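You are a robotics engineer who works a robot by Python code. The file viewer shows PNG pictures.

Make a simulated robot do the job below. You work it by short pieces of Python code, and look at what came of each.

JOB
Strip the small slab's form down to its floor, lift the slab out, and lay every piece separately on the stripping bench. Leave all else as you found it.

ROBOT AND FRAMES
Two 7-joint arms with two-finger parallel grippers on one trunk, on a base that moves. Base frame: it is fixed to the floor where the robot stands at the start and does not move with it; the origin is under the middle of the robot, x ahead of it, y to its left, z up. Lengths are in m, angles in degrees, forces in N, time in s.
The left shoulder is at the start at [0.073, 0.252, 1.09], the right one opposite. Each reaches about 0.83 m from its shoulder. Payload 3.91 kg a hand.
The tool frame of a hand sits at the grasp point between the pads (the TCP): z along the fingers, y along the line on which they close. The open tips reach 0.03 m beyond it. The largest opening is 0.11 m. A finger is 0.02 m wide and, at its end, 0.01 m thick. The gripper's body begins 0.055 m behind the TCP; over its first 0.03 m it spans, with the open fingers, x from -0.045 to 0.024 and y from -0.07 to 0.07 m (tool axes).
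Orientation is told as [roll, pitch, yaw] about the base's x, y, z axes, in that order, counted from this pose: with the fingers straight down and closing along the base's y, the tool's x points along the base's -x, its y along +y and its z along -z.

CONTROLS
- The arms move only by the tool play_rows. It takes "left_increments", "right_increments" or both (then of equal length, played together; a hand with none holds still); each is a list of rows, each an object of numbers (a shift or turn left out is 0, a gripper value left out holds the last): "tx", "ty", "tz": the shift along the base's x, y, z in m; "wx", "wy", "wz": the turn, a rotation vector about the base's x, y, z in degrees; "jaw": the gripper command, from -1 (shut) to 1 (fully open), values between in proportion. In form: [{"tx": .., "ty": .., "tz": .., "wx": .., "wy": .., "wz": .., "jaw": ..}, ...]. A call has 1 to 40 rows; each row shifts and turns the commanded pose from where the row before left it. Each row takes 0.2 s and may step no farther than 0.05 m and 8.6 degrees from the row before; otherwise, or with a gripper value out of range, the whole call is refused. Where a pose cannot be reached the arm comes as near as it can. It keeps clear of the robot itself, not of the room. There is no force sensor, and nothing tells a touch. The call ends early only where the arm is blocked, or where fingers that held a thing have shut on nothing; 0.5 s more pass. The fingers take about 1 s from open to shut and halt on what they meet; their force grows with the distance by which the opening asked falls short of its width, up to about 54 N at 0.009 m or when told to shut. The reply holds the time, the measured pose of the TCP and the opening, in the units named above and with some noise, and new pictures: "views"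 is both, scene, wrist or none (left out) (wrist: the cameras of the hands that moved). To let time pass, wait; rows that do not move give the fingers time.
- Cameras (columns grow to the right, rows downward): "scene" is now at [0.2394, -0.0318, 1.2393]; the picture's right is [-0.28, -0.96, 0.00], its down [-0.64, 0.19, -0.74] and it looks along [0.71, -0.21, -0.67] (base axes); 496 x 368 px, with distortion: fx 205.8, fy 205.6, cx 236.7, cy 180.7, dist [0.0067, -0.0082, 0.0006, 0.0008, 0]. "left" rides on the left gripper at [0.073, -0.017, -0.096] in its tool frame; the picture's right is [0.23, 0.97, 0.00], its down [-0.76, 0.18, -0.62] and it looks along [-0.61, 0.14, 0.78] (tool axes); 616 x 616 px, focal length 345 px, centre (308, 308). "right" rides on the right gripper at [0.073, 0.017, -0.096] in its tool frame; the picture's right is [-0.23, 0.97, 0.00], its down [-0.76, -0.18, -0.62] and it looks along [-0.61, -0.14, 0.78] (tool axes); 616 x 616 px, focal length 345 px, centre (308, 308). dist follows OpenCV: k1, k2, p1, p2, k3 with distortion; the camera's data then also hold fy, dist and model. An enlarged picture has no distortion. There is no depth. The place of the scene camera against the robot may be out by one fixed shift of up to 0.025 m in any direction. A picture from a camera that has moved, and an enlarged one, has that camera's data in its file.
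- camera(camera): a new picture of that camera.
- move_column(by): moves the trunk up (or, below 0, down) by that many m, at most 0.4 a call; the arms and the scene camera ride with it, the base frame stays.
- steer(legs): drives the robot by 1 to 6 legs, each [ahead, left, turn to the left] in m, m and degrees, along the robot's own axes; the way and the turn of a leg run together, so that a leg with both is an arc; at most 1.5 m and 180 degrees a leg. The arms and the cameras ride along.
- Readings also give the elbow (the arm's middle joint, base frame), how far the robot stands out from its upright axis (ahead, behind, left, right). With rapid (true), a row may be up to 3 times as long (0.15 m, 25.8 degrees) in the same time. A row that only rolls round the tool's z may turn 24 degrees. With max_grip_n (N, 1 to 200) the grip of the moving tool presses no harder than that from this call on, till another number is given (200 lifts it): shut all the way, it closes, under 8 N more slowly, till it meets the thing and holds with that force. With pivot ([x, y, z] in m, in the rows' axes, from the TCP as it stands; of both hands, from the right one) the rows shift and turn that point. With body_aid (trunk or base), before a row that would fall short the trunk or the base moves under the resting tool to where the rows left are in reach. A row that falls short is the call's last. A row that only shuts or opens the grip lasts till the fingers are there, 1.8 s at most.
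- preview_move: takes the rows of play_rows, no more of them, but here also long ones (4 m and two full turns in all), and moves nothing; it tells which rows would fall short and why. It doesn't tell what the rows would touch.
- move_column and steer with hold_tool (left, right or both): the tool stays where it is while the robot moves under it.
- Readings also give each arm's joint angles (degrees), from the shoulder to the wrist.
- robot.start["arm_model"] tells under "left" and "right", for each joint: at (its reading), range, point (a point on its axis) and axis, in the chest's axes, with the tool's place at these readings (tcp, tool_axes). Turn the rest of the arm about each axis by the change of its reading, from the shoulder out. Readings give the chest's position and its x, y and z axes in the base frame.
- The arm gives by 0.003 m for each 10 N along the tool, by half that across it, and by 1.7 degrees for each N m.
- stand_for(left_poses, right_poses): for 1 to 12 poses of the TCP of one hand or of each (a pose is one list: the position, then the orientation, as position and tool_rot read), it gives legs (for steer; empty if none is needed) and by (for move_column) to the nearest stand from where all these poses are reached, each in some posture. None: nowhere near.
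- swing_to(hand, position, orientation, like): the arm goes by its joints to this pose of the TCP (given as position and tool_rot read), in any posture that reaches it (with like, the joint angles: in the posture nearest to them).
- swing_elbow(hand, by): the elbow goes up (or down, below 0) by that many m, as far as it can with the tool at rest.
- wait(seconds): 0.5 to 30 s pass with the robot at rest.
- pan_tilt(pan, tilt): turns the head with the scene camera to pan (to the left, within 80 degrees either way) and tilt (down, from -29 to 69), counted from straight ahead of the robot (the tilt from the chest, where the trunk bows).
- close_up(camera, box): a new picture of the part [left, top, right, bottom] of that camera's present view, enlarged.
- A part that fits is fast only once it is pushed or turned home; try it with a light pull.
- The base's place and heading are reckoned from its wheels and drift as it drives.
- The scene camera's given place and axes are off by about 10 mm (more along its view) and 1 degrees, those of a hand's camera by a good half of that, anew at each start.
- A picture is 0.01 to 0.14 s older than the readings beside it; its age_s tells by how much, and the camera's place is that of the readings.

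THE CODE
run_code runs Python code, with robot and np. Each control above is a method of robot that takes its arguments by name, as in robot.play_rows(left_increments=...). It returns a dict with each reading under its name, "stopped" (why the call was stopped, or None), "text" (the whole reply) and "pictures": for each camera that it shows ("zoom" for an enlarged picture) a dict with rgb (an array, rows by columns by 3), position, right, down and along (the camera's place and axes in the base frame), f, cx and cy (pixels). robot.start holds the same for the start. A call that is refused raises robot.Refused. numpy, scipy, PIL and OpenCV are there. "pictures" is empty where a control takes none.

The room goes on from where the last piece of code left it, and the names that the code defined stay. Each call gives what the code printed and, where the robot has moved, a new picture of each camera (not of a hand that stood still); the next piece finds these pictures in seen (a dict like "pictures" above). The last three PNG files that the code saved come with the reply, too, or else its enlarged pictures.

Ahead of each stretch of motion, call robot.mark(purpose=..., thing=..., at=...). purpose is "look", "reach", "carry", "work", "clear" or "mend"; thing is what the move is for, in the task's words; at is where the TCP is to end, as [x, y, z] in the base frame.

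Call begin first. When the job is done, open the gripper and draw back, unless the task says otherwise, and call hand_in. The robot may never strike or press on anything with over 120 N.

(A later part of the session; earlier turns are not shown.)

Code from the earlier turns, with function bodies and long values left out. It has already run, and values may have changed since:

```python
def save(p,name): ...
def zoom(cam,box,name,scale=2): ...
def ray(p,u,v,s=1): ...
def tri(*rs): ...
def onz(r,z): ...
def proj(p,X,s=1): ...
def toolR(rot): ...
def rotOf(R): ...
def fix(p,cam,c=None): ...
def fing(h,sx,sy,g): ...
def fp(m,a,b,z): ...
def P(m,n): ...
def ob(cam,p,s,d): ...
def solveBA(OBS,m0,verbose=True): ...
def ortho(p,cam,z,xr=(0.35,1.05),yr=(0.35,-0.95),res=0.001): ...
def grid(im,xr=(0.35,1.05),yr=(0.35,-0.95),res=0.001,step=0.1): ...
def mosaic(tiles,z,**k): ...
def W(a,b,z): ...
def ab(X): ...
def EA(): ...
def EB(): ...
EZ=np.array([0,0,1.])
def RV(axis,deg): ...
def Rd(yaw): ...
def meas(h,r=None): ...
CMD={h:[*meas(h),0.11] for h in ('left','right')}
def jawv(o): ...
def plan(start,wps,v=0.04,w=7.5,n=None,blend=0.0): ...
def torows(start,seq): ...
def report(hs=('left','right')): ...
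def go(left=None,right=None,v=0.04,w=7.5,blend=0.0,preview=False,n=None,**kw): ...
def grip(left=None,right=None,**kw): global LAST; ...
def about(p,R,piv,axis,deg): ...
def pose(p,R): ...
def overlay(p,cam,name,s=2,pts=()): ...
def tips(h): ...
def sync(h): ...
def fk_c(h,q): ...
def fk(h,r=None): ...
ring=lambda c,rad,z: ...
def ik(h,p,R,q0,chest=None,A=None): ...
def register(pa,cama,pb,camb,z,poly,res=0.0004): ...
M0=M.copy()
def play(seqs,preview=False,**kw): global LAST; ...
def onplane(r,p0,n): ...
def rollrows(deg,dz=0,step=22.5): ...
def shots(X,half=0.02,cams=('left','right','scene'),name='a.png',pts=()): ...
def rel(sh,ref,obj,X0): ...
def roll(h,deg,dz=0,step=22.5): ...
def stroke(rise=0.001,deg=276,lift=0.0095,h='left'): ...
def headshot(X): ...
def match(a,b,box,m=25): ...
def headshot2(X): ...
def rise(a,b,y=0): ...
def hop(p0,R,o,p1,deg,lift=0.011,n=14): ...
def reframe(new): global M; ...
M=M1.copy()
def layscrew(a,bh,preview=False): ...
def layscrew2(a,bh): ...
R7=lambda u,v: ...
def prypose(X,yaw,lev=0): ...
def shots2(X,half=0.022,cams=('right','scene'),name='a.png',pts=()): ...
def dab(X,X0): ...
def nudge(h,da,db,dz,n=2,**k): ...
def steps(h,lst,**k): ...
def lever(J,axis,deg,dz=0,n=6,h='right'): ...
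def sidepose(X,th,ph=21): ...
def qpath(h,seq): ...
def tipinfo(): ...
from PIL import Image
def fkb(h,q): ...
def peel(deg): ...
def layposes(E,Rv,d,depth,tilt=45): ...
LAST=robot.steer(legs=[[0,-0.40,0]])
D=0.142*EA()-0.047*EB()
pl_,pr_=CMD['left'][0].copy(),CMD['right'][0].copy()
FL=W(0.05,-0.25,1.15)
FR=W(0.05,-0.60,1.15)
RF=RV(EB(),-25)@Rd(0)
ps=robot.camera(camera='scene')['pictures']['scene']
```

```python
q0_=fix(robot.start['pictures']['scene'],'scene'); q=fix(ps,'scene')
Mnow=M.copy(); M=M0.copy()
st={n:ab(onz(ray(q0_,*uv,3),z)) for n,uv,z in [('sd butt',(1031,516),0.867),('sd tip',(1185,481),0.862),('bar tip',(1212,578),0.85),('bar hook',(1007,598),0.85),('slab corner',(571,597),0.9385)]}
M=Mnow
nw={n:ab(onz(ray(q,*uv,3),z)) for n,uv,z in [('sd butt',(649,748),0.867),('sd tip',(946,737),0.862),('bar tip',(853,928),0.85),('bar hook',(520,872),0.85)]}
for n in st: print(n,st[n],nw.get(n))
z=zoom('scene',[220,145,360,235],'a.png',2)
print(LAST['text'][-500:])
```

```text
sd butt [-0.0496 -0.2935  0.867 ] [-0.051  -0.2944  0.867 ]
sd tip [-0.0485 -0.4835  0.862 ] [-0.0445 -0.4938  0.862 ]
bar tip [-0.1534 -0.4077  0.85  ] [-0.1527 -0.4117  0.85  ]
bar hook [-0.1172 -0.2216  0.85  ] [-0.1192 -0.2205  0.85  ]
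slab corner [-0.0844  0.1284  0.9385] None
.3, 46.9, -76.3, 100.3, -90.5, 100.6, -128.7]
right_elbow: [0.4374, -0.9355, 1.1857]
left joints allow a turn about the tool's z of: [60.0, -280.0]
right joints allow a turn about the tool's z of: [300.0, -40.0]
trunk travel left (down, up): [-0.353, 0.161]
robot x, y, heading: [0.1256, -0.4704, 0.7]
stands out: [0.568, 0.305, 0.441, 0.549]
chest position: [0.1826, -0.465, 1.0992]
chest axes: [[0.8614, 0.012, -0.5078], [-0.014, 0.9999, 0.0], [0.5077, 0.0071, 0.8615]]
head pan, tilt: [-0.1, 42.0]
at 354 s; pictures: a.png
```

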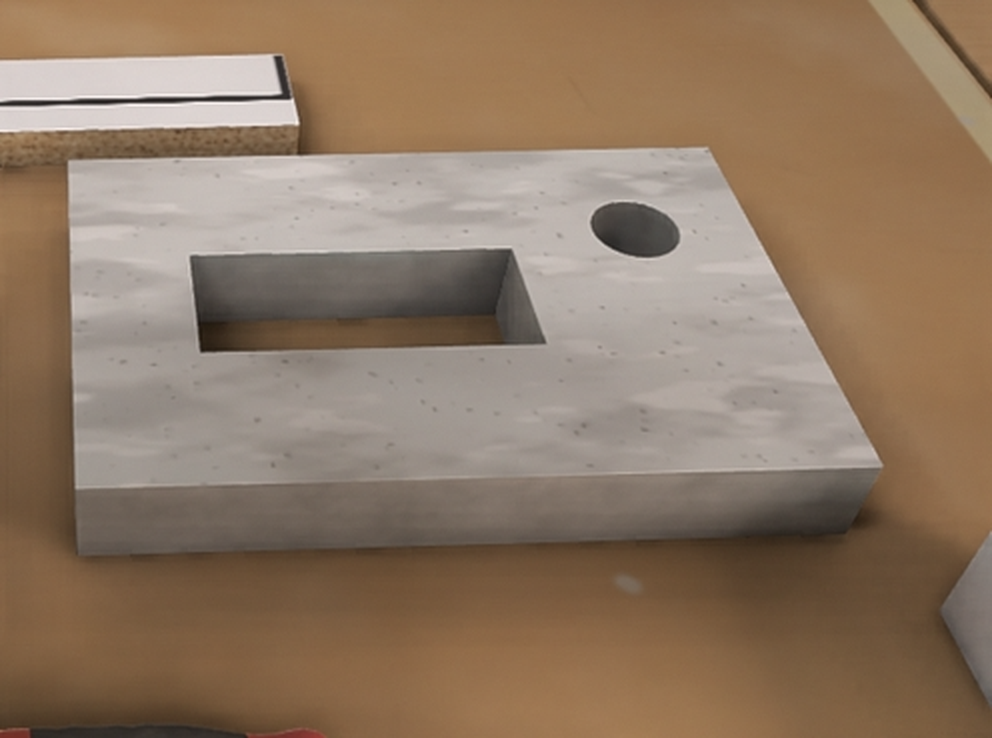

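Request:
hand_in()

```text
Handed in.
```

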